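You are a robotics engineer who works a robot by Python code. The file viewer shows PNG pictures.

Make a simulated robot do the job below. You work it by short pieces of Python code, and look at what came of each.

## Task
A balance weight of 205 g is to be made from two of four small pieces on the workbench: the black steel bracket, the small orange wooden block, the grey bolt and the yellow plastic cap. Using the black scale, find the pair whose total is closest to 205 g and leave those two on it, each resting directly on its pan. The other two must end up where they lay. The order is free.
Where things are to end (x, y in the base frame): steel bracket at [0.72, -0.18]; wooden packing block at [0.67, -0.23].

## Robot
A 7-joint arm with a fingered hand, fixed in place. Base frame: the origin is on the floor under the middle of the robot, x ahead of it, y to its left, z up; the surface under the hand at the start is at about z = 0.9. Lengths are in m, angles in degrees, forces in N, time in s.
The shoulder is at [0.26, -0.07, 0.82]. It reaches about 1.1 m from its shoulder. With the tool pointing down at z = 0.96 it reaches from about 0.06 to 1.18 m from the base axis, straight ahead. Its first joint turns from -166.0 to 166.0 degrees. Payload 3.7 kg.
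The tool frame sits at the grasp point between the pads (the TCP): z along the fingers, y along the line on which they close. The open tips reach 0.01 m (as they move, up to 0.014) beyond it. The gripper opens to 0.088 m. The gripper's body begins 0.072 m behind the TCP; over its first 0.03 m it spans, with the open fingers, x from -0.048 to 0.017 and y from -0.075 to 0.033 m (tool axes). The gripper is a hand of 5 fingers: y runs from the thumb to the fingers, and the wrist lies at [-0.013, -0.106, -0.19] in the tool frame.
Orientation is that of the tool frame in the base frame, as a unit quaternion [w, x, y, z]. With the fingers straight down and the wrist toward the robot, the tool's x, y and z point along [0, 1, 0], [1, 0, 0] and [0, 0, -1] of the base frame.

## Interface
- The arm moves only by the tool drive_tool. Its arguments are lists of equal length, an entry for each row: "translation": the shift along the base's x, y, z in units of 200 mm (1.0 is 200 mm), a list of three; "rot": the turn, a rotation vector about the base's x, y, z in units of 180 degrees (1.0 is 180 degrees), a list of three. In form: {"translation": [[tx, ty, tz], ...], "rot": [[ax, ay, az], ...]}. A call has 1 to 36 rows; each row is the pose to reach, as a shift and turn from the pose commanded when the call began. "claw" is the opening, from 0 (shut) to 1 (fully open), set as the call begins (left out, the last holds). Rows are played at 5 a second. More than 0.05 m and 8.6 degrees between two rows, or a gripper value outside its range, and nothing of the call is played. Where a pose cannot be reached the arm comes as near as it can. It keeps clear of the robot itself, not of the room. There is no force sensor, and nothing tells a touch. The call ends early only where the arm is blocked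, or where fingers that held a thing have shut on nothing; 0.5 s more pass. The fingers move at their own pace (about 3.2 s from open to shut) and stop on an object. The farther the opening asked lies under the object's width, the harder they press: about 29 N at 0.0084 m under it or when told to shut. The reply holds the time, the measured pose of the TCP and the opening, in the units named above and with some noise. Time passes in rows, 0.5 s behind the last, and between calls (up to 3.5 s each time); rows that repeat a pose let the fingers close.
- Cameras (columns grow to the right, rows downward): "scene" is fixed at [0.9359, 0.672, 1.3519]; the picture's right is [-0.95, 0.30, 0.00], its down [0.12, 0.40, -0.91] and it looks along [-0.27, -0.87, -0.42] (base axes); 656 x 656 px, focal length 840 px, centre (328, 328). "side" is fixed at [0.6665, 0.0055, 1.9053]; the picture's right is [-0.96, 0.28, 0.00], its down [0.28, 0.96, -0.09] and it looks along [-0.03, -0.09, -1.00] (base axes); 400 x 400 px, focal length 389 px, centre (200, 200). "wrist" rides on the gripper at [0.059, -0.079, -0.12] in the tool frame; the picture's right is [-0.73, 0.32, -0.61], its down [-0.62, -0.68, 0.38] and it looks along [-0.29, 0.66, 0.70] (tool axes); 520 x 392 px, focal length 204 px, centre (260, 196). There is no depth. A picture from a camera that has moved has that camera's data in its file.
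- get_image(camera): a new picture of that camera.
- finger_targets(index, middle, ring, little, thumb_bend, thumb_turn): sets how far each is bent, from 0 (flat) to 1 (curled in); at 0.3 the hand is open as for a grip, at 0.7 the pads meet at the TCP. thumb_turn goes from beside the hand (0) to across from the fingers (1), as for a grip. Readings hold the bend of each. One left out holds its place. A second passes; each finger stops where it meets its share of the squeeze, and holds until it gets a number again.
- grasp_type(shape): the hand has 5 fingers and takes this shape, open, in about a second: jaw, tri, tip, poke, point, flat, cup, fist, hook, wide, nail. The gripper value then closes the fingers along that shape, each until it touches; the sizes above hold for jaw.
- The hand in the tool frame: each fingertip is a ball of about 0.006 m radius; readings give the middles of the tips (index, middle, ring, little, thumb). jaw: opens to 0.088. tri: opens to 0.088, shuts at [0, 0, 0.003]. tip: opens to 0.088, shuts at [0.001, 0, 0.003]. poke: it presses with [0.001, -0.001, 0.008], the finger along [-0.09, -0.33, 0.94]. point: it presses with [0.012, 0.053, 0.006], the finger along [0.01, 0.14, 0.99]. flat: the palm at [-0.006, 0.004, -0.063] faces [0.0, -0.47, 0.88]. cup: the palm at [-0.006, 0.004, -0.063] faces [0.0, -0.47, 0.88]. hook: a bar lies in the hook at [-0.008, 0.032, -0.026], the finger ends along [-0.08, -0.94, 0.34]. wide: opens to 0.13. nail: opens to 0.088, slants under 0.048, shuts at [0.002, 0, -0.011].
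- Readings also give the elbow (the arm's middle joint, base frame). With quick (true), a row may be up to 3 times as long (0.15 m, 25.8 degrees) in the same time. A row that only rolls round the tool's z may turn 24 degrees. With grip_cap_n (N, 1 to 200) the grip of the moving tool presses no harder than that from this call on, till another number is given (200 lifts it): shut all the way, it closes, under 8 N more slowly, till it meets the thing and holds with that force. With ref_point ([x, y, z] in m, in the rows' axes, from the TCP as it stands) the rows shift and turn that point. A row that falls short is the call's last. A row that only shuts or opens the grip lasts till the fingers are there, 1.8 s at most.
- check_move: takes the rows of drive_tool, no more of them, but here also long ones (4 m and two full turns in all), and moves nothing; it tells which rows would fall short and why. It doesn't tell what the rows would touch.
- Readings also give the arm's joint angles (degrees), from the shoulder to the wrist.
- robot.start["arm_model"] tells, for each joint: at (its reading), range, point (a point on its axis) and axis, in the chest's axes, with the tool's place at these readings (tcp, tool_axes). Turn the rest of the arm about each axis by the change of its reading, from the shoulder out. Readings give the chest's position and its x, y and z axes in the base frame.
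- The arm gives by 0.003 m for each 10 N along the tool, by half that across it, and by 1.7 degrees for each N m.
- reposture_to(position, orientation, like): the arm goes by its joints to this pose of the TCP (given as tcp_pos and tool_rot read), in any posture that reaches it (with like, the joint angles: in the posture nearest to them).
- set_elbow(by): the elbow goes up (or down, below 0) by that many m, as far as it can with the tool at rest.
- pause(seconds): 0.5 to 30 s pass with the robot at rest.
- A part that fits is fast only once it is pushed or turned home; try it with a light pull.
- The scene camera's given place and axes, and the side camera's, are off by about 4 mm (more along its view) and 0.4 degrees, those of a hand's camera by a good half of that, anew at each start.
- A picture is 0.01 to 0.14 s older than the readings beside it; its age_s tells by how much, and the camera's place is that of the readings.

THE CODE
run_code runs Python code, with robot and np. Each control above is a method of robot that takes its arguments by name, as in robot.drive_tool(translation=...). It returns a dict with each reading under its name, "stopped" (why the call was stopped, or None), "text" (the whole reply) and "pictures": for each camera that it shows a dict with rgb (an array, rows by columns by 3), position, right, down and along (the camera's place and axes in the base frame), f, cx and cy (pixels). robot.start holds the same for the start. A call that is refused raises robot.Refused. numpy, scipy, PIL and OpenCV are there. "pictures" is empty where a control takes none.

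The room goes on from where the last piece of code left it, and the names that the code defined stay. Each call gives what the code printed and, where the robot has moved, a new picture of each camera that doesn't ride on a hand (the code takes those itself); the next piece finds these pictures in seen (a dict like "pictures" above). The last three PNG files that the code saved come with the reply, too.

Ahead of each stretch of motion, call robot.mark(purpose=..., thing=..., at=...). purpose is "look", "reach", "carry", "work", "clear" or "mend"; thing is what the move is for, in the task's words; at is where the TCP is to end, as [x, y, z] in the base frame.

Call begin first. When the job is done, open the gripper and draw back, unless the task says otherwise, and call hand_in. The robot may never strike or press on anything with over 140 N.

Request:
begin()

```text
The code runs in /workdir/runs/start0.
time_s: 0.0
tcp_pos: [0.4287, -0.3374, 1.1319]
tool_rot: [0.0, 0.707, 0.707, 0.0]
finger_gap: 0.0876
shape: jaw
bend: [0.3, 0.3, 0.3, 0.3, 0.3, 0.97]
fingertips: [[0.0054, 0.049, 0.0022], [-0.0088, 0.0501, 0.0029], [-0.0223, 0.0498, 0.0003], [-0.0364, 0.0481, -0.0163], [0.0001, -0.0504, 0.0007]]
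joint angles: [-0.3, -36.2, -38.9, 109.3, 0.4, 70.0, -38.7]
elbow: [0.012, -0.0998, 1.2141]
chest position: [0.2613, -0.0015, 0.8193]
chest axes: [[1.0, 0.0, -0.0005], [0.0, 1.0, 0.0007], [0.0005, -0.0007, 1.0]]
at 0 s; pictures: scene, side
```

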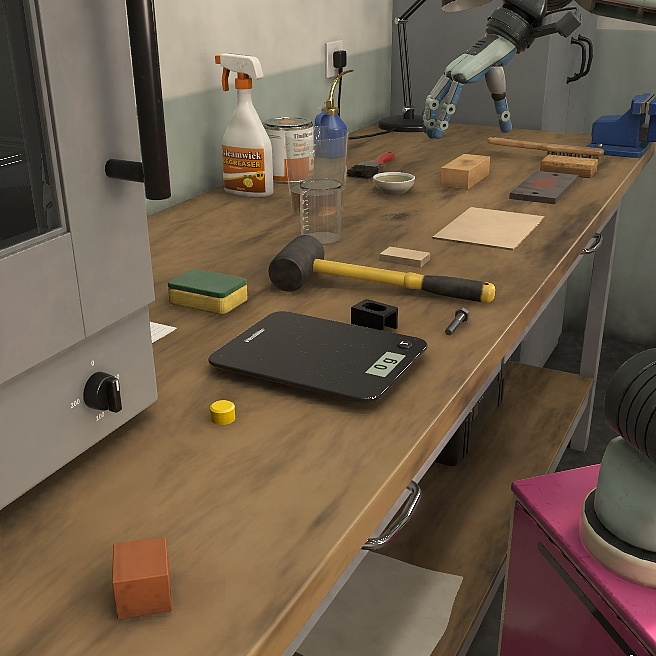

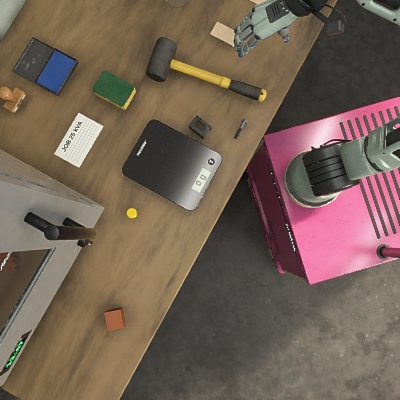

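```python
import numpy as np, cv2
from PIL import Image
S=robot.start
print(S.keys())
print(S['text'])
print(S['arm_model'])
P=S['pictures']
for k,v in P.items():
    print(k,{a:b for a,b in v.items() if a!='rgb'})
def ray(p,u,v):
    d=np.array(p['along'])+np.array(p['right'])*(u-p['cx'])/p['f']+np.array(p['down'])*(v-p['cy'])/p['f']
    return np.array(p['position']),d/np.linalg.norm(d)
def onz(p,u,v,z):
    o,d=ray(p,u,v); return o+d*(z-o[2])/d[2]
def proj(p,X):
    d=np.array(X)-np.array(p['position'])
    z=d@np.array(p['along'])
    return np.array([p['cx']+p['f']*(d@np.array(p['right']))/z,p['cy']+p['f']*(d@np.array(p['down']))/z]).T
def tri(*obs):
    A=np.zeros((3,3));b=np.zeros(3)
    for p,u,v in obs:
        o,d=ray(p,u,v);M=np.eye(3)-np.outer(d,d);A+=M;b+=M@o
    X=np.linalg.solve(A,b)
    return X,[np.round(proj(p,X)-[u,v],1) for p,u,v in obs]
def crop(p,x0,y0,x1,y1,s,name):
    im=Image.fromarray(np.asarray(p['rgb']).astype(np.uint8)).crop((x0,y0,x1,y1)).resize(((x1-x0)*s,(y1-y0)*s),Image.BICUBIC); im.save(name)
crop(P['scene'],190,230,510,450,4,'a.png')
crop(P['side'],100,90,270,240,6,'b.png')
w=robot.get_image(camera='wrist')
print(w.keys())
W0=w['pictures']['wrist']
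crop(W0,0,0,520,392,2,'c.png')
```

```text
dict_keys(['stopped', 'text', 'time_s', 'tcp_pos', 'tool_rot', 'finger_gap', 'shape', 'bend', 'fingertips', 'joint angles', 'elbow', 'chest position', 'chest axes', 'pictures', 'arm_model'])
time_s: 0.0
tcp_pos: [0.4287, -0.3374, 1.1319]
tool_rot: [0.0, 0.707, 0.707, 0.0]
finger_gap: 0.0876
shape: jaw
bend: [0.3, 0.3, 0.3, 0.3, 0.3, 0.97]
fingertips: [[0.0054, 0.049, 0.0022], [-0.0088, 0.0501, 0.0029], [-0.0223, 0.0498, 0.0003], [-0.0364, 0.0481, -0.0163], [0.0001, -0.0504, 0.0007]]
joint angles: [-0.3, -36.2, -38.9, 109.3, 0.4, 70.0, -38.7]
elbow: [0.012, -0.0998, 1.2141]
chest position: [0.2613, -0.0015, 0.8193]
chest axes: [[1.0, 0.0, -0.0005], [0.0, 1.0, 0.0007], [0.0005, -0.0007, 1.0]]
{'at': [-0.31, -36.22, -38.85, 109.3, 0.4, 69.98, -38.73], 'range': [[-164.0, 164.0], [-84.0, 118.0], [-147.0, 147.0], [2.0, 147.0], [-164.0, 164.0], [-115.0, 115.0], [-172.0, 172.0]], 'point': [[-0.0003, -0.0696, -0.1595], [-0.0004, -0.0695, 0.0005], [-0.0832, -0.0698, 0.1134], [-0.2498, -0.0968, 0.3959], [-0.1597, -0.1833, 0.4565], [0.0629, -0.3486, 0.5038], [0.1051, -0.3486, 0.4479]], 'axis': [[0.0005, -0.0007, -1.0], [-0.0053, 1.0, -0.0007], [-0.5913, -0.0026, 0.8065], [0.5018, 0.7817, 0.3704], [0.7913, -0.5877, 0.1684], [0.4993, 0.7802, 0.3768], [0.6024, 0.0, -0.7982]], 'slides': [False, False, False, False, False, False, False], 'tcp': [0.169, -0.336, 0.3141], 'tool_axes': [[-0.0001, 1.0, 0.0], [1.0, 0.0001, 0.0008], [0.0008, 0.0, -1.0]]}
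scene {'position': array([0.9359, 0.672 , 1.3519]), 'right': array([-0.9543,  0.2987,  0.    ]), 'down': array([ 0.1241,  0.3966, -0.9096]), 'along': array([-0.2717, -0.868 , -0.4156]), 'f': 840.4, 'cx': 328.0, 'cy': 328.0, 'age_s': 0.065}
wrist {'position': array([ 0.3496, -0.2781,  1.2531]), 'right': array([ 0.3234, -0.7266,  0.6062]), 'down': array([-0.6811, -0.6234, -0.384 ]), 'along': array([ 0.6569, -0.2887, -0.6966]), 'f': 204.4, 'cx': 260.0, 'cy': 196.0, 'age_s': 0.048}
side {'position': array([0.6665, 0.0055, 1.9053]), 'right': array([-0.9607,  0.2774,  0.    ]), 'down': array([ 0.2763,  0.9568, -0.0904]), 'along': array([-0.0251, -0.0869, -0.9959]), 'f': 389.2, 'cx': 200.0, 'cy': 200.0, 'age_s': 0.067}
dict_keys(['stopped', 'text', 'taken', 'pictures'])
at 0 s; pictures: a.png, b.png, c.png
```

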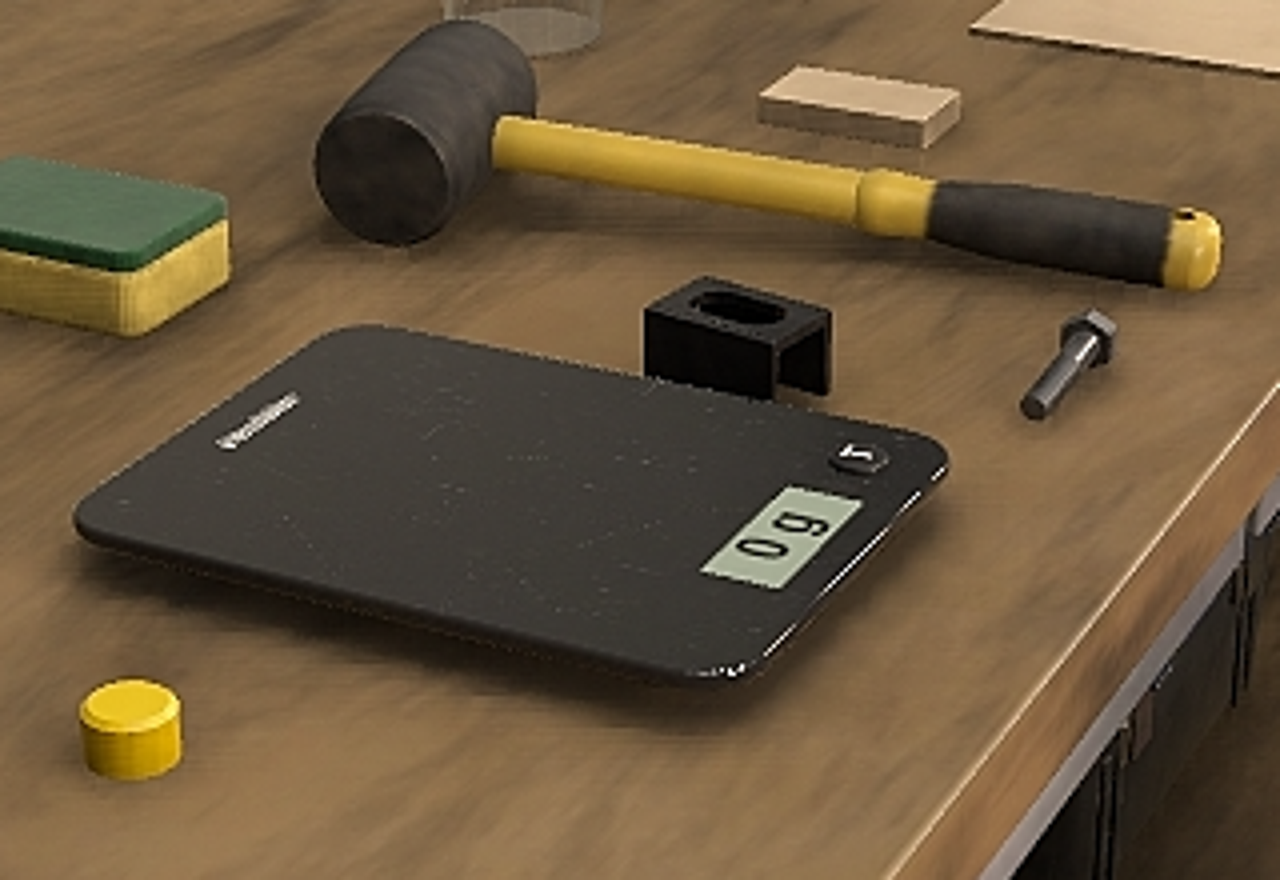

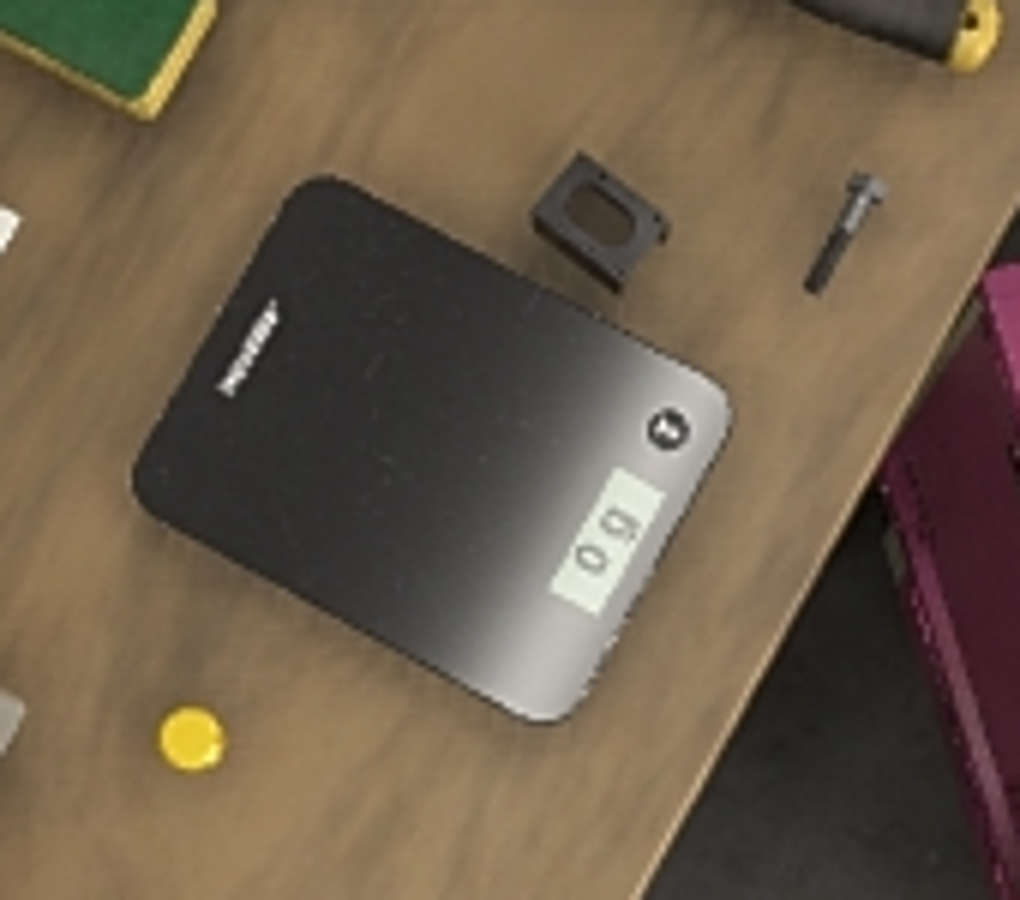

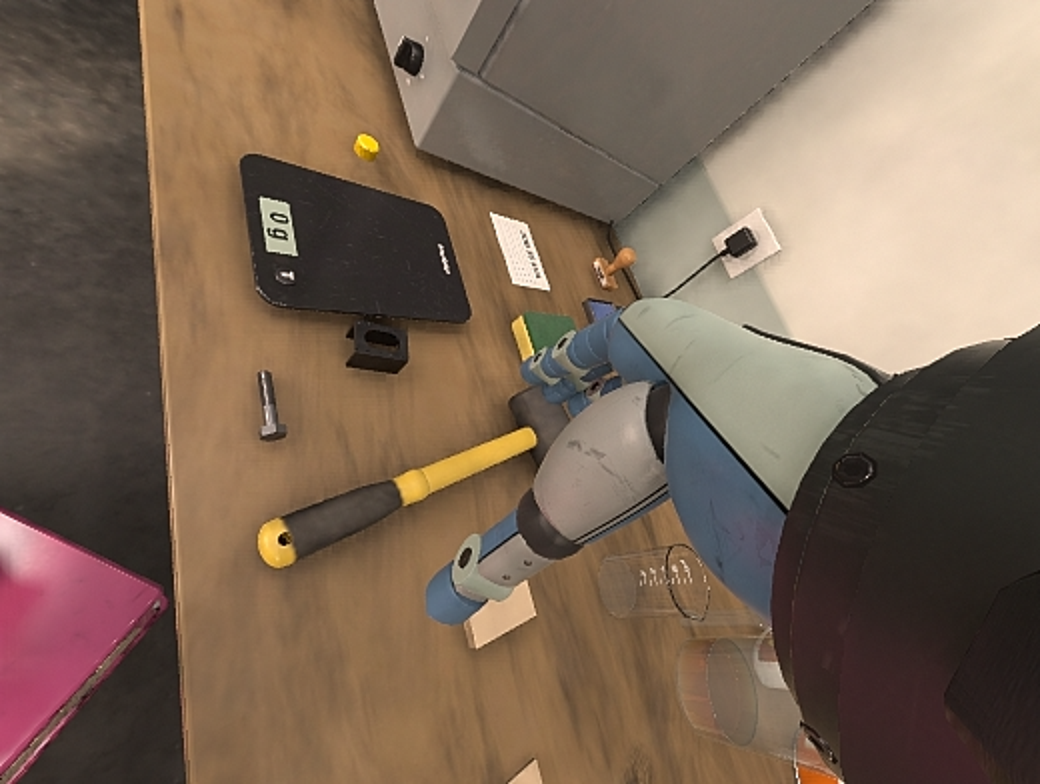

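```python
sc,sd=P['scene'],P['side']
def A_(x,y): return (sc,190+x/4-.5,230+y/4-.5)
def B_(x,y): return (sd,100+x/6-.5,90+y/6-.5)
def C_(x,y): return (W0,x/2-.5,y/2-.5)
np.set_printoptions(precision=4,suppress=True)
print('cap top',tri(A_(130,703),B_(191,739),C_(367,143)))
print('cap top',tri(A_(130,703),B_(191,739)))
print('button',tri(A_(857,455),B_(668,429),C_(285,275)))
print('bolt head',tri(A_(1090,335),B_(866,187),C_(272,432)))
print('bolt end',tri(A_(1034,405),B_(813,290),C_(264,374)))
print('bracket top',tri(A_(738,307),B_(601,213),C_(381,339)))
print('disp',tri(A_(783,537),B_(608,541),C_(278,226)))
print('block',tri((sc,140,559),(sd,114,319)))
print('plank',tri(A_(860,92),(sd,223,32),C_(502,615)))
print('mallet hole',tri(A_(1186,214),B_(972,21),C_(284,541)))
crop(sc,90,520,200,630,8,'a.png')
crop(sd,90,295,140,345,16,'b.png')
crop(sc,340,285,480,345,8,'c.png')
```

```text
cap top (array([ 0.8161, -0.0975,  0.9127]), [array([-4. , -1.6]), array([1.2, 0.1]), array([-0.7,  0.4])])
cap top (array([ 0.8156, -0.0977,  0.911 ]), [array([-3.4, -0.4]), array([ 1.5, -0. ])])
button (array([ 0.5842, -0.1672,  0.9198]), [array([-4.6, -1.4]), array([1.3, 0.5]), array([-1.3,  0.7])])
bolt head (array([ 0.4699, -0.2476,  0.9099]), [array([-5.1, -0.8]), array([1.5, 0.4]), array([-1.9,  0.9])])
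bolt end (array([ 0.5055, -0.212 ,  0.9054]), [array([-4.8, -1. ]), array([1. , 0.2]), array([-2.4,  0.8])])
bracket top (array([ 0.5869, -0.2622,  0.9303]), [array([-4. , -1.8]), array([1.2, 0.8]), array([-0.9,  1.1])])
disp (array([ 0.6227, -0.1289,  0.9173]), [array([-5.1, -1.8]), array([1. , 0.3]), array([-2. ,  0.6])])
block (array([0.9232, 0.1439, 0.9274]), [array([-3.7, -0.4]), array([ 1.2, -0.1])])
plank (array([ 0.4503, -0.4968,  0.9077]), [array([-4.3, -0.1]), array([ 2.5, -0. ]), array([-0.4, -0.3])])
mallet hole (array([ 0.4082, -0.3021,  0.9248]), [array([-4.8, -0.6]), array([1.3, 0.2]), array([-2.8,  1.4])])
at 0 s; pictures: a.png, b.png, c.png
```

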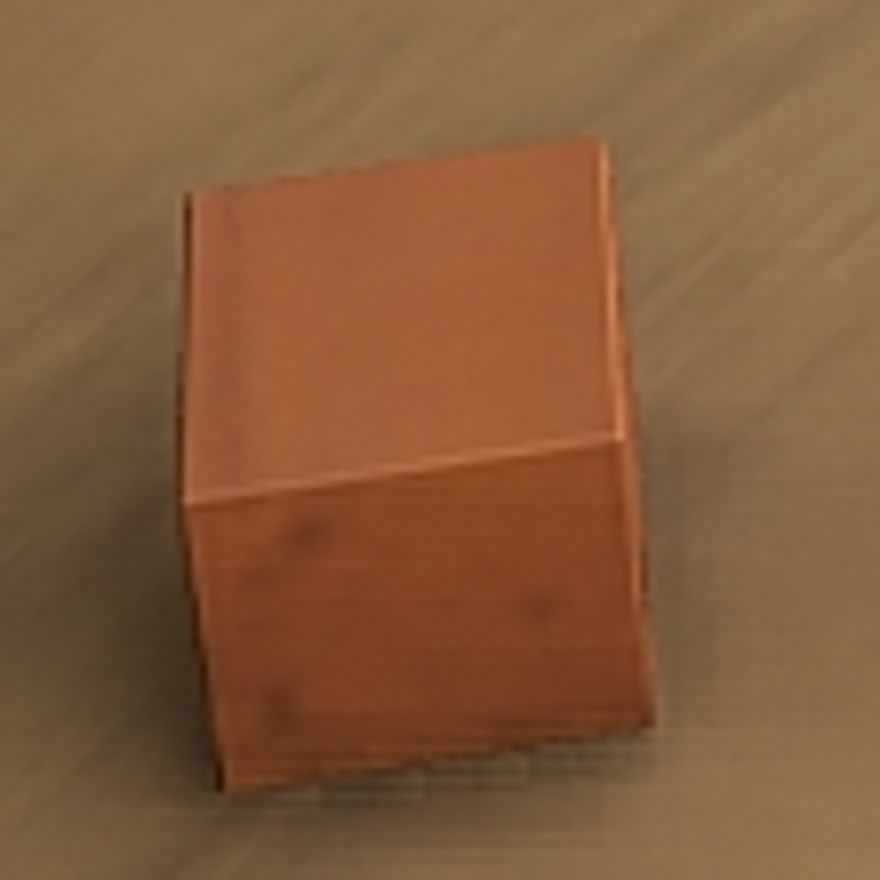

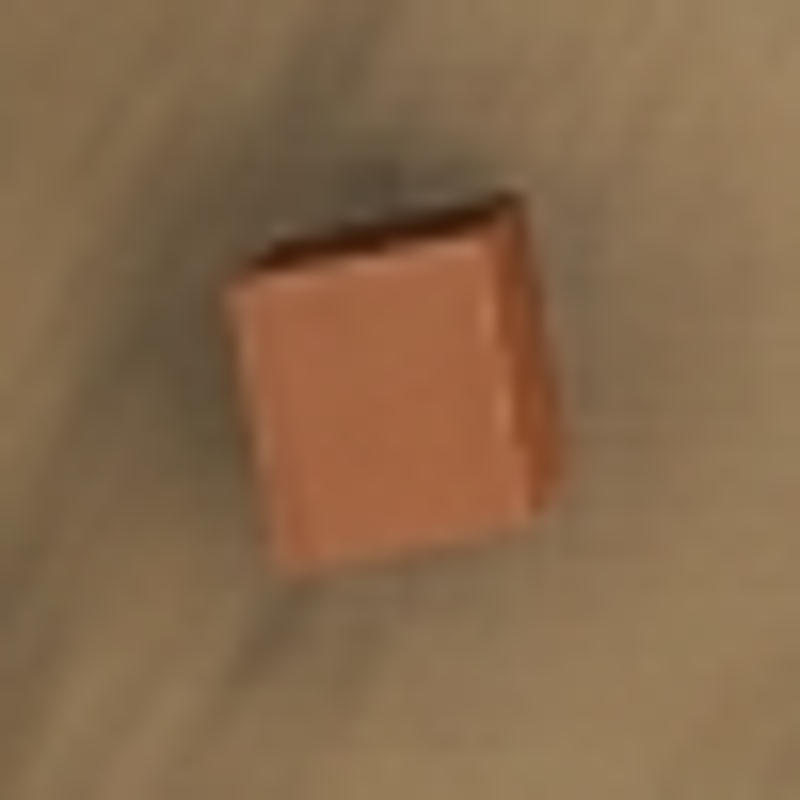

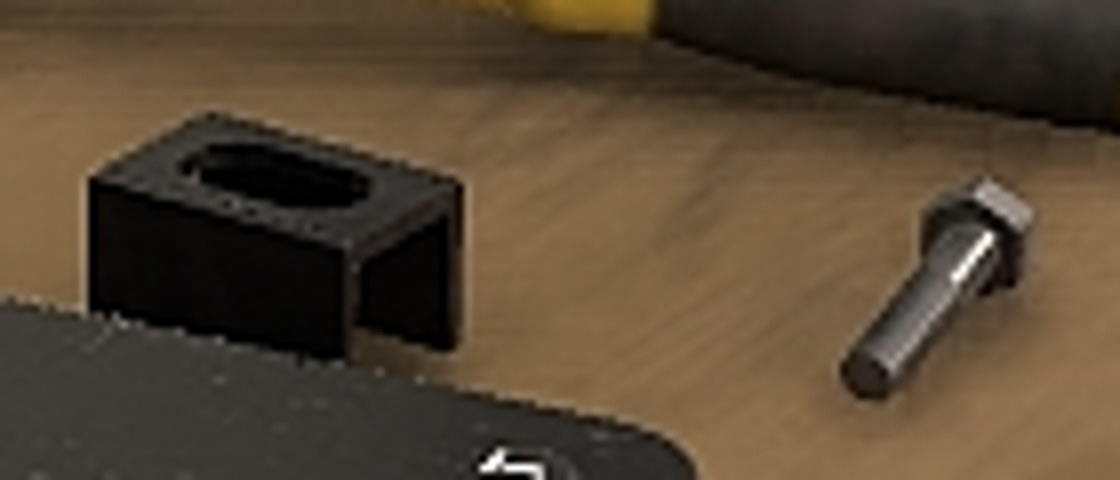

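```python
def avg(cam,n=6):
    ims=[robot.get_image(camera=cam)['pictures'][cam] for i in range(n)]
    p=dict(ims[0]); p['rgb']=np.mean([np.asarray(i['rgb'],float) for i in ims],0)
    for k in ['position','right','down','along']: p[k]=np.mean([i[k] for i in ims],0)
    return p
sc0,sd0,W0=avg('scene'),avg('side'),avg('wrist')
def crop(p,x0,y0,x1,y1,s,name,g=1.0):
    a=(255*(np.clip(np.asarray(p['rgb'],float),0,255)/255)**g).astype(np.uint8)
    im=Image.fromarray(a).crop((x0,y0,x1,y1)).resize(((x1-x0)*s,(y1-y0)*s),Image.BICUBIC); im.save(name); return im
crop(W0,115,125,215,225,10,'a.png',.7)
crop(sd0,180,105,260,175,12,'b.png',.8)
i1=crop(sc0,410,70,530,150,8,'c.png'); i2=crop(sd0,220,5,300,65,12,'c.png')
im=Image.new('RGB',(960,1360)); im.paste(i1,(0,0)); im.paste(i2,(0,640)); im.save('c.png')
print(W0['position'])
```

```text
[ 0.3496 -0.2781  1.2531]
at 0 s; pictures: a.png, b.png, c.png
```

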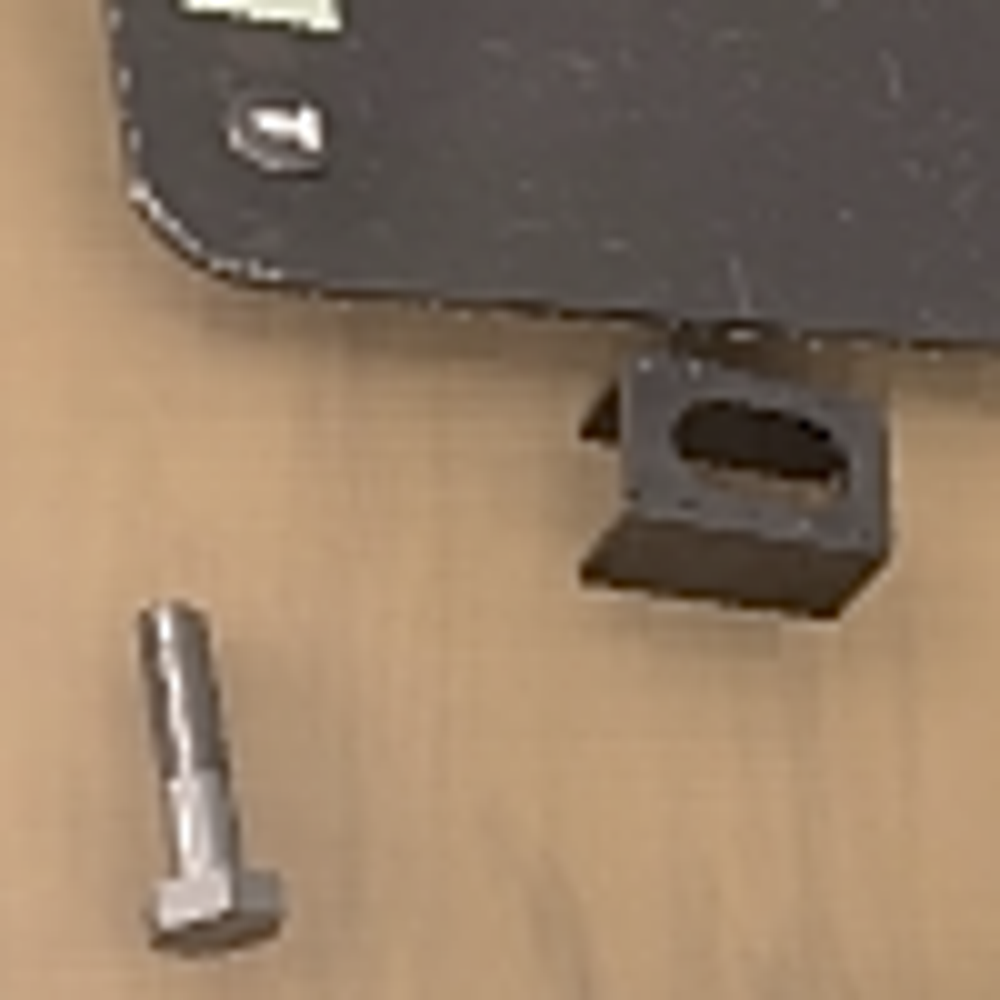

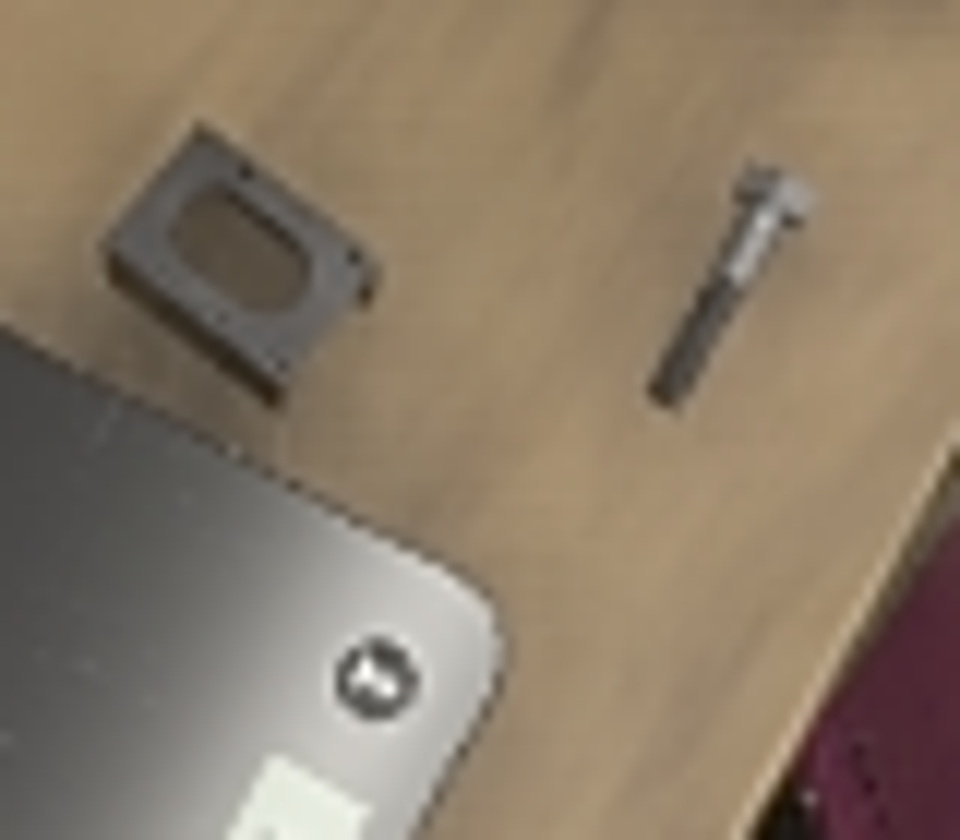

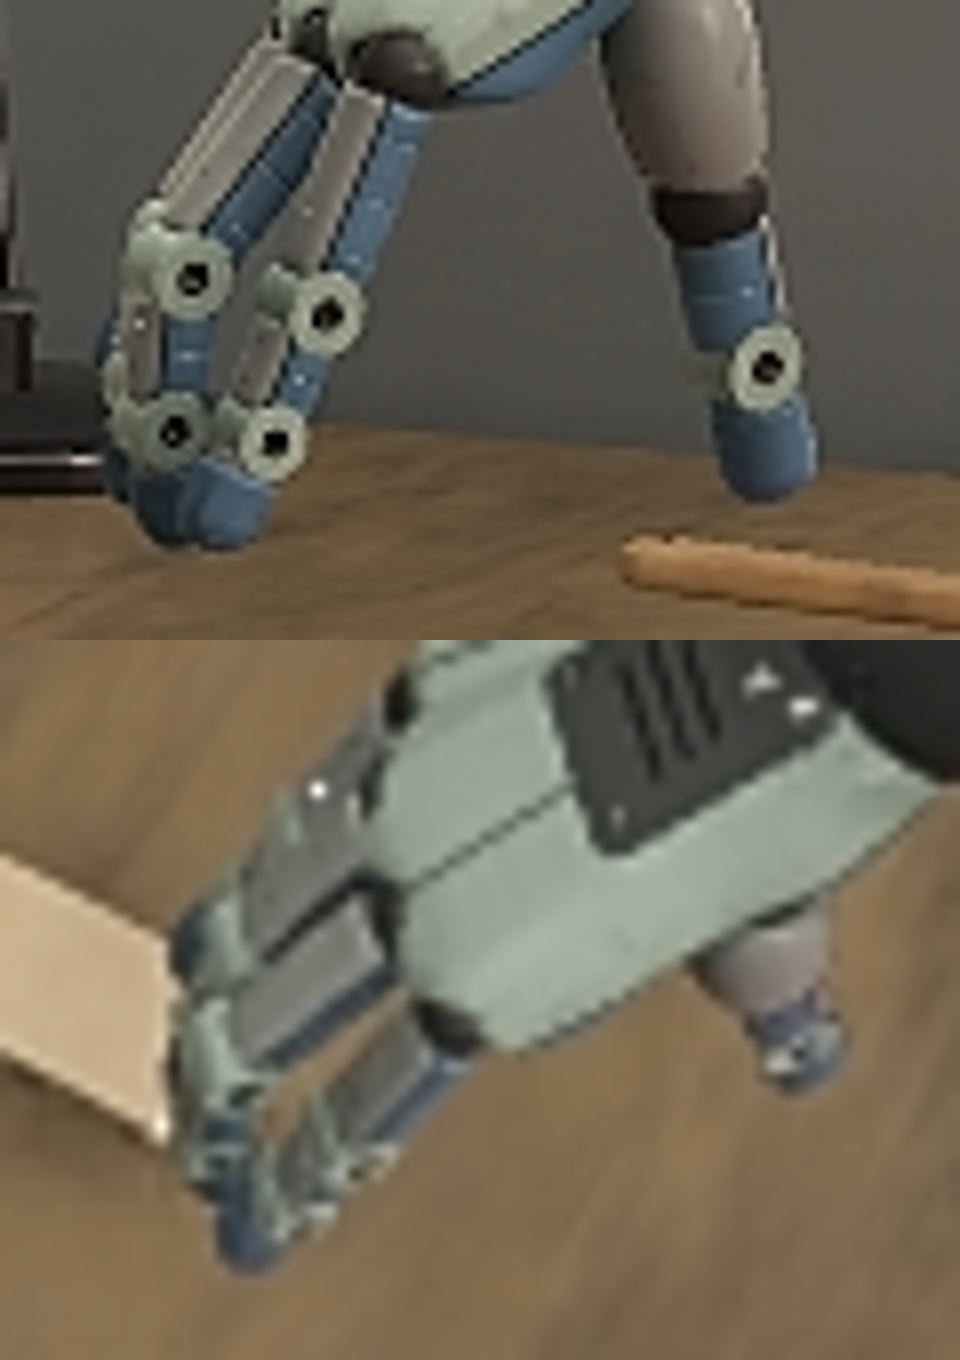

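```python
from scipy.spatial.transform import Rotation as Rot, Slerp
from scipy.optimize import least_squares
def q2R(q): return Rot.from_quat([q[1],q[2],q[3],q[0]])
def tips(r): return np.array(r['tcp_pos'])+q2R(r['tool_rot']).apply(np.array(r['fingertips']))
sc0['cam']='scene';sd0['cam']='side';W0['cam']='wrist'
CAL={c:np.zeros(6) for c in['scene','side','wrist']}
def cor(p,cal=None):
    c=(cal or CAL)[p['cam']]
    M=np.array([p['right'],p['down'],p['along']]).T
    M2=M@Rot.from_rotvec(c[3:]).as_matrix()
    q=dict(p);q['position']=np.array(p['position'])+M@c[:3];q['right'],q['down'],q['along']=M2.T
    return q
def Z(p,x0,y0,s): return lambda x,y:(p,x0+x/s,y0+y/s)
A_=Z(sc0,190,230,4);B_=Z(sd0,100,90,6);C_=Z(W0,0,0,2)
A2=Z(sc0,340,285,8);B2=Z(sd0,180,105,12);C2=Z(W0,115,125,10)
A3=Z(sc0,90,520,8);B3=Z(sd0,90,295,16);A4=Z(sc0,410,70,8)
F={'cap':[A_(130,703),B_(190,739),C_(368,142)],
 'button':[A_(858,455),B2(377,678),C2(283,127)],
 'bhead':[A2(978,235),B2(772,195),C2(218,912)],
 'bend':[A2(866,374),B2(662,402),C2(172,622)],
 'br1':[A2(88,180),B2(100,246),C2(886,396)],
 'br2':[A2(212,112),B2(200,120),C2(891,553)],
 'br3':[A2(465,180),B2(383,262),C2(624,512)],
 'br4':[A2(348,250),B2(284,385),C2(620,354)],
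 'br3b':[A2(460,350),C2(578,580)],
 'd1':[A_(790,486),B_(618,466),C_(298,256)],
 'd2':[A_(864,501),B_(665,491),C_(266,251)],
 'd3':[A_(780,589),B_(598,617),C_(259,196)],
 'd4':[A_(701,571),B_(550,591),C_(290,204)],
 'k1':[A3(190,193),B3(225,285)],'k2':[A3(606,138),B3(490,232)],'k3':[A3(622,435),B3(535,522)],'k4':[A3(188,502),B3(280,580)],
 'hole':[A_(1186,214),B_(972,21),C_(284,541)]}
T0=tips(S)
K=[(T0[4],A4(767,452)),(T0[0],A4(222,505)),(T0[4],C_(452,597))]
for X,(p,u,v) in K: print(proj(p,X),u,v)
def bundle():
    global CAL,PT
    names=list(F); cams=list(CAL)
    x0=np.concatenate([np.zeros(18)]+[tri(*F[n])[0] for n in names])
    sig={'scene':[.003,.003,.005]+[.005]*3,'side':[.003,.003,.005]+[.005]*3,'wrist':[.0017,.0017,.003]+[.003]*3}
    def res(x):
        cal={c:x[6*i:6*i+6] for i,c in enumerate(cams)}
        r=[cal[c]/sig[c] for c in cams]; cache={}
        def cc(p):
            if id(p) not in cache: cache[id(p)]=cor(p,cal)
            return cache[id(p)]
        for i,n in enumerate(names):
            for p,u,v in F[n]: r.append((proj(cc(p),x[18+3*i:21+3*i])-[u,v])/.5)
        for X,(p,u,v) in K: r.append((proj(cc(p),X)-[u,v])/(1.5 if p['cam']=='wrist' else 1.0))
        return np.concatenate(r)
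    s=least_squares(res,x0,x_scale=.003,loss='soft_l1')
    CAL={c:s.x[6*i:6*i+6] for i,c in enumerate(cams)}
    PT={n:s.x[18+3*i:21+3*i] for i,n in enumerate(names)}
    print(CAL,'rms',np.sqrt(np.mean(s.fun**2)))
    for n in names: print(n,PT[n],np.round(np.concatenate([proj(cor(p),PT[n])-[u,v] for p,u,v in F[n]]),1))
    for X,(p,u,v) in K: print(p['cam'],proj(cor(p),X)-[u,v])
bundle()
```

```text
[501.1712 126.2237] 505.875 126.5
[434.0744 132.6815] 437.75 133.125
[223.4706 304.5209] 226.0 298.5
{'scene': array([-0.0013, -0.0005,  0.0027,  0.0018, -0.005 ,  0.0057]), 'side': array([ 0.0001, -0.0002, -0.0022,  0.0011,  0.0013,  0.0002]), 'wrist': array([-0.001 ,  0.0019, -0.0026, -0.0006, -0.0031, -0.0009])} rms 0.4120821805406684
cap [ 0.8171 -0.0978  0.9134] [ 0.1  0.1 -0.1  0.   0.4 -0.1]
button [ 0.5841 -0.1683  0.9189] [ 0.  -0.   0.   0.2  0.1  0. ]
bhead [ 0.4693 -0.2496  0.9078] [-0.1  0.   0.2 -0.  -0.  -0. ]
bend [ 0.5054 -0.2135  0.9035] [ 0.1  0.1 -0.  -0.2  0.1 -0.1]
br1 [ 0.616  -0.2737  0.9277] [-0.1 -0.2 -0.2  0.1 -0.4  0.2]
br2 [ 0.5875 -0.2937  0.9279] [-0.  -0.1 -0.   0.3  0.   0.1]
br3 [ 0.5585 -0.2537  0.9279] [ 0.1  0.  -0.1  0.   0.1 -0. ]
br4 [ 0.5858 -0.2343  0.9272] [ 0.2  0.2  0.  -0.2  0.3 -0.2]
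br3b [ 0.5591 -0.2535  0.8982] [-0.2 -0.1 -0.3  0.1]
d1 [ 0.6094 -0.1595  0.9167] [-0.2 -0.2 -0.   0.1 -0.4  0.2]
d2 [ 0.5925 -0.1424  0.9171] [0.1 0.  0.3 0.4 0.4 0. ]
d3 [ 0.6352 -0.0995  0.9167] [-0.2 -0.   0.1 -0.1 -0.2  0. ]
d4 [ 0.6521 -0.1171  0.9163] [-0.2 -0.  -0.1 -0.5 -0.8 -0. ]
k1 [0.9426 0.1214 0.9324] [-0.1 -0.   0.2 -0. ]
k2 [0.9031 0.1247 0.9319] [ 0.1  0.  -0.3  0. ]
k3 [0.9072 0.1685 0.9322] [ 0.   0.  -0.2  0. ]
k4 [0.946  0.1661 0.9328] [-0.  -0.   0.1 -0. ]
hole [ 0.4072 -0.3041  0.9235] [ 0.   0.   0.  -0.1  0.  -0.1]
scene [-0.0805  0.0285]
scene [0.7752 0.3353]
wrist [0.4646 0.3279]
at 0 s; pictures: none, as the robot has not moved
```

```python
R0=Rot.from_matrix(np.array([[0,1,0],[1,0,0],[0,0,-1.]]).T)
def RY(yaw): return Rot.from_euler('z',yaw,degrees=True)*R0
CMD={'p':np.array(S['tcp_pos'],float),'R':R0}
def rows(ps,Rs):
    return dict(translation=[((p-CMD['p'])/0.2).tolist() for p in ps],rot=[((R*CMD['R'].inv()).as_rotvec()/np.pi).tolist() for R in Rs])
def curve(wps,rad):
    pts=[np.array(w,float) for w in wps]; out=[pts[0]]
    for i in range(1,len(pts)-1):
        a,b,c=pts[i-1:i+2]; la,lc=np.linalg.norm(a-b),np.linalg.norm(c-b)
        ra=min(rad,la*(.75 if i==1 else .5)); rc=min(rad,lc*(.75 if i==len(pts)-2 else .5))
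        p0=b+(a-b)/la*ra;p2=b+(c-b)/lc*rc
        out+=[(1-t)**2*p0+2*t*(1-t)*b+t*t*p2 for t in np.linspace(0,1,20)]
    out.append(pts[-1]); out=np.array(out)
    s=np.r_[0,np.cumsum(np.linalg.norm(np.diff(out,axis=0),axis=1))]
    return out,s
def plan(wps,R=None,v=.2,acc=.35,dec=.2,rad=.05,rs=(0,1)):
    out,s=curve([CMD['p']]+list(wps),rad); L=s[-1]
    R=CMD['R'] if R is None else R
    ss=np.linspace(0,L,2001); sm=(ss[1:]+ss[:-1])/2
    vv=np.minimum(v,np.minimum(np.sqrt(2*acc*sm),np.sqrt(2*dec*(L-sm))))
    t=np.r_[0,np.cumsum(np.diff(ss)/vv)]
    n=max(2,int(np.ceil(t[-1]*5))); dv=(R*CMD['R'].inv()).as_rotvec()
    while True:
        si=np.interp(np.arange(n+1)/n*t[-1],t,ss)
        u=np.clip((si/L-rs[0])/(rs[1]-rs[0]),0,1); u=.5*u+.5*u*u*(3-2*u)
        if np.degrees(np.linalg.norm(dv))*np.diff(u).max()<8.2: break
        n+=1
    ps=np.array([np.interp(si,s,out[:,k]) for k in range(3)]).T[1:]
    return ps,[Rot.from_rotvec(dv*a)*CMD['R'] for a in u[1:]]
def show(r):
    R=q2R(r['tool_rot'])
    print('stopped',r['stopped'],'t',r['time_s'],'tcp',r['tcp_pos'],'cmd',CMD['p'],'rot err',np.degrees((R*CMD['R'].inv()).as_rotvec()).round(2),'gap',r['finger_gap'])
    print(' bend',r['bend'],'tips',r['fingertips'],'\n joints',r['joint angles'],'elbow',r['elbow'])
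def play(ps,Rs,**kw):
    global last
    last=robot.drive_tool(**rows(ps,Rs),**kw)
    CMD['p'],CMD['R']=np.array(ps[-1]),Rs[-1]
    show(last)
    if last['stopped']: print(last['text'])
    return last
def go(wps,R=None,claw=None,cap=None,**kw):
    k={}
    if claw is not None:k['claw']=float(claw)
    if cap is not None:k['grip_cap_n']=cap
    return play(*plan(wps,R,**kw),**k)
def grip(claw,cap=None,n=1):
    k={'claw':float(claw)}
    if cap is not None:k['grip_cap_n']=cap
    return play([CMD['p']]*n,[CMD['R']]*n,**k)
seq=[([.483,-.236,.96],-45),([.483,-.236,.9],-45),([.483,-.236,.98],-45),([.69,-.2,.98],-45),([.69,-.2,.92],-45),([.483,-.236,.98],-45),([.587,-.264,.98],35),([.587,-.264,.915],35),([.72,-.18,.93],35),([.817,-.098,.91],45),([.925,.145,.92],-4),([.67,-.23,.935],-45)]
print(robot.check_move(**rows([np.array(a) for a,b in seq],[RY(b) for a,b in seq]))['text'])
sC,dC,wC=cor(sc0),cor(sd0),cor(W0)
print('oven corner',tri((sC,158,399),(dC,104,207),(wC,209,74.5)))
print('handle bottom',tri((sC,158,195),(dC,88,235)))
print('knob',tri((sC,112,394),(wC,202,28)))
for c in [(322,165),(742,398),(555,735),(120,492)]: print(onz(dC,100+c[0]/6,90+c[1]/6,.916))
for c in [(300,297),(1000,352)]: print(onz(wC,115+c[0]/10,125+c[1]/10,.913))
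```

```text
would fall short: row 2 (row 2: joint 4 at its end (1 is at the shoulder); short by 0.017 m and 0.0 degrees; another posture of the arm reaches the last pose)
fingertips at the last pose, as now bent (base frame): [[0.709, -0.26, 0.934], [0.7, -0.271, 0.933], [0.69, -0.281, 0.936], [0.679, -0.289, 0.952], [0.635, -0.194, 0.935]]
oven corner (array([ 0.8804, -0.1328,  0.9141]), [array([-0.4, -0.1]), array([ 0.1, -0.1]), array([-0.1,  0. ])])
handle bottom (array([ 0.8696, -0.055 ,  1.1561]), [array([-2.5, -0.5]), array([ 1.2, -0.1])])
knob (array([ 0.9266, -0.0551,  0.9677]), [array([0.8, 1. ]), array([ 0.4, -0.2])])
[ 0.6959 -0.3228  0.916 ]
[ 0.5495 -0.1735  0.916 ]
[ 0.6671 -0.0562  0.916 ]
[ 0.8176 -0.2083  0.916 ]
[ 0.5623 -0.1899  0.913 ]
[ 0.6594 -0.2856  0.913 ]
at 0 s; pictures: scene, side
```

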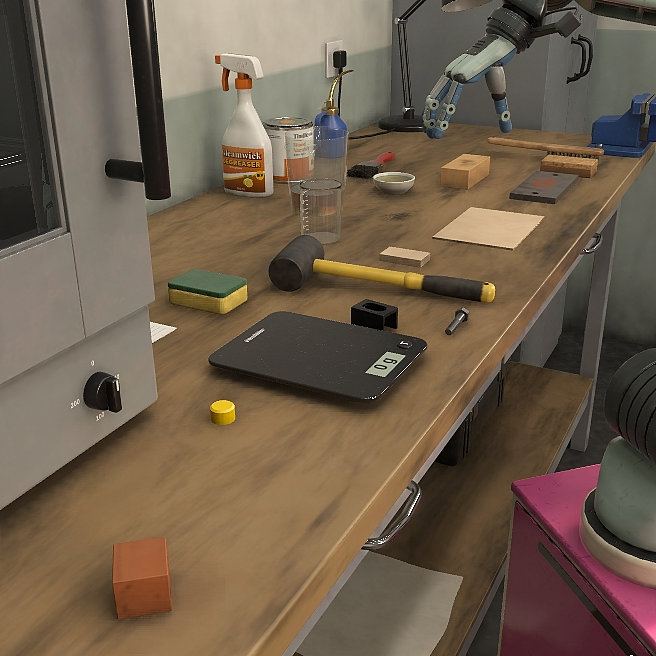

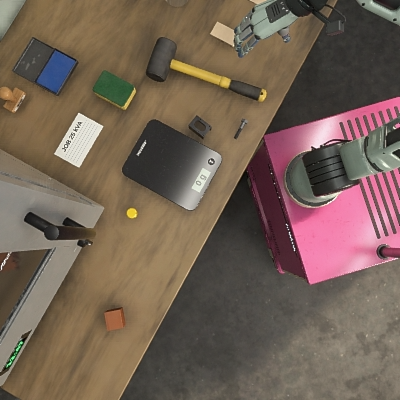

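```python
def RYP(yaw,pitch): return Rot.from_euler('z',yaw,degrees=True)*Rot.from_euler('y',pitch,degrees=True)*R0
for pit in [5,6,7,8]:
  for z in [.903,.893]:
    ps,Rs=plan([[.483,-.236,.99],[.483,-.236,z]],RYP(-45,pit),rs=(0,.7))
    print(pit,z,robot.check_move(**rows(ps,Rs))['text'].split('\n')[0])
```

```text
5 0.903 every row is in reach
5 0.893 would fall short: row 16 (row 16: joint 4 at its end (1 is at the shoulder); short by 0.004 m and 0.0 degrees; no clear posture reaches the last pose from here; it does with the tool turned by [11.0, 11.0, 0.0] degrees about the base axes)
6 0.903 every row is in reach
6 0.893 every row is in reach
7 0.903 every row is in reach
7 0.893 every row is in reach
8 0.903 every row is in reach
8 0.893 every row is in reach
at 0 s; pictures: scene, side
```

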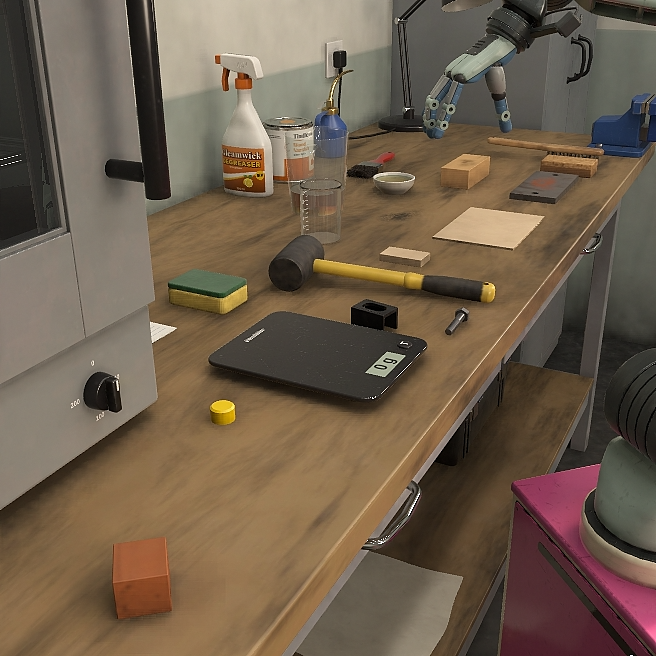

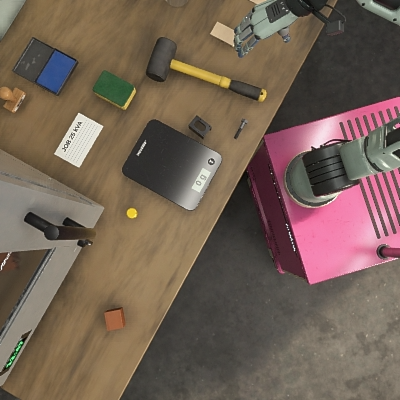

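```python
robot.mark(purpose='reach',thing='grey bolt',at=[.482,-.237,.9])
r=robot.grasp_type(shape='nail'); show(r)
r=go([[.482,-.237,1.0],[.482,-.237,.935]],RYP(-45,6),claw=.28,rs=(0,.8))
W1=avg('wrist',4);W1['cam']='wrist';sc1=avg('scene',4);sc1['cam']='scene';r1=r
print(tips(r))
crop(W1,0,0,520,392,2,'a.png');crop(sc1,400,240,520,350,8,'b.png');crop(W1,180,130,330,270,7,'c.png')
```

```text
stopped None t 0.9 tcp [0.4286, -0.3369, 1.1322] cmd [ 0.4287 -0.3374  1.1319] rot err [0. 0. 0.] gap 0.0878
 bend [0.31, 0.9, 0.92, 0.93, 0.33, 0.97] tips [[0.0005, 0.0495, 0.002], [-0.0074, -0.0034, -0.0358], [-0.0207, -0.0055, -0.0426], [-0.0309, -0.0079, -0.0473], [0.0001, -0.0504, 0.0007]] 
 joints [-0.3, -36.2, -38.8, 109.3, 0.4, 70.0, -38.7] elbow [0.0091, -0.099, 1.2157]
stopped None t 4.8 tcp [0.4836, -0.2355, 0.9348] cmd [ 0.482 -0.237  0.935] rot err [ 0.16 -0.19  0.1 ] gap 0.0251
 bend [0.7, 0.93, 0.95, 0.96, 0.5, 1.0] tips [[0.0028, 0.0177, -0.0108], [-0.0074, -0.0027, -0.0396], [-0.021, -0.0061, -0.0458], [-0.0309, -0.0078, -0.0516], [0.0015, -0.0184, -0.0121]] 
 joints [34.1, -32.0, -1.7, 142.1, -8.4, 39.3, 14.3] elbow [0.0839, 0.0455, 1.2348]
[[ 0.4988 -0.2468  0.9437]
 [ 0.4793 -0.2419  0.9744]
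 [ 0.4677 -0.2496  0.9809]
 [ 0.4599 -0.2559  0.9868]
 [ 0.4725 -0.2225  0.9488]]
at 5 s; pictures: scene, side, a.png, b.png, c.png
```

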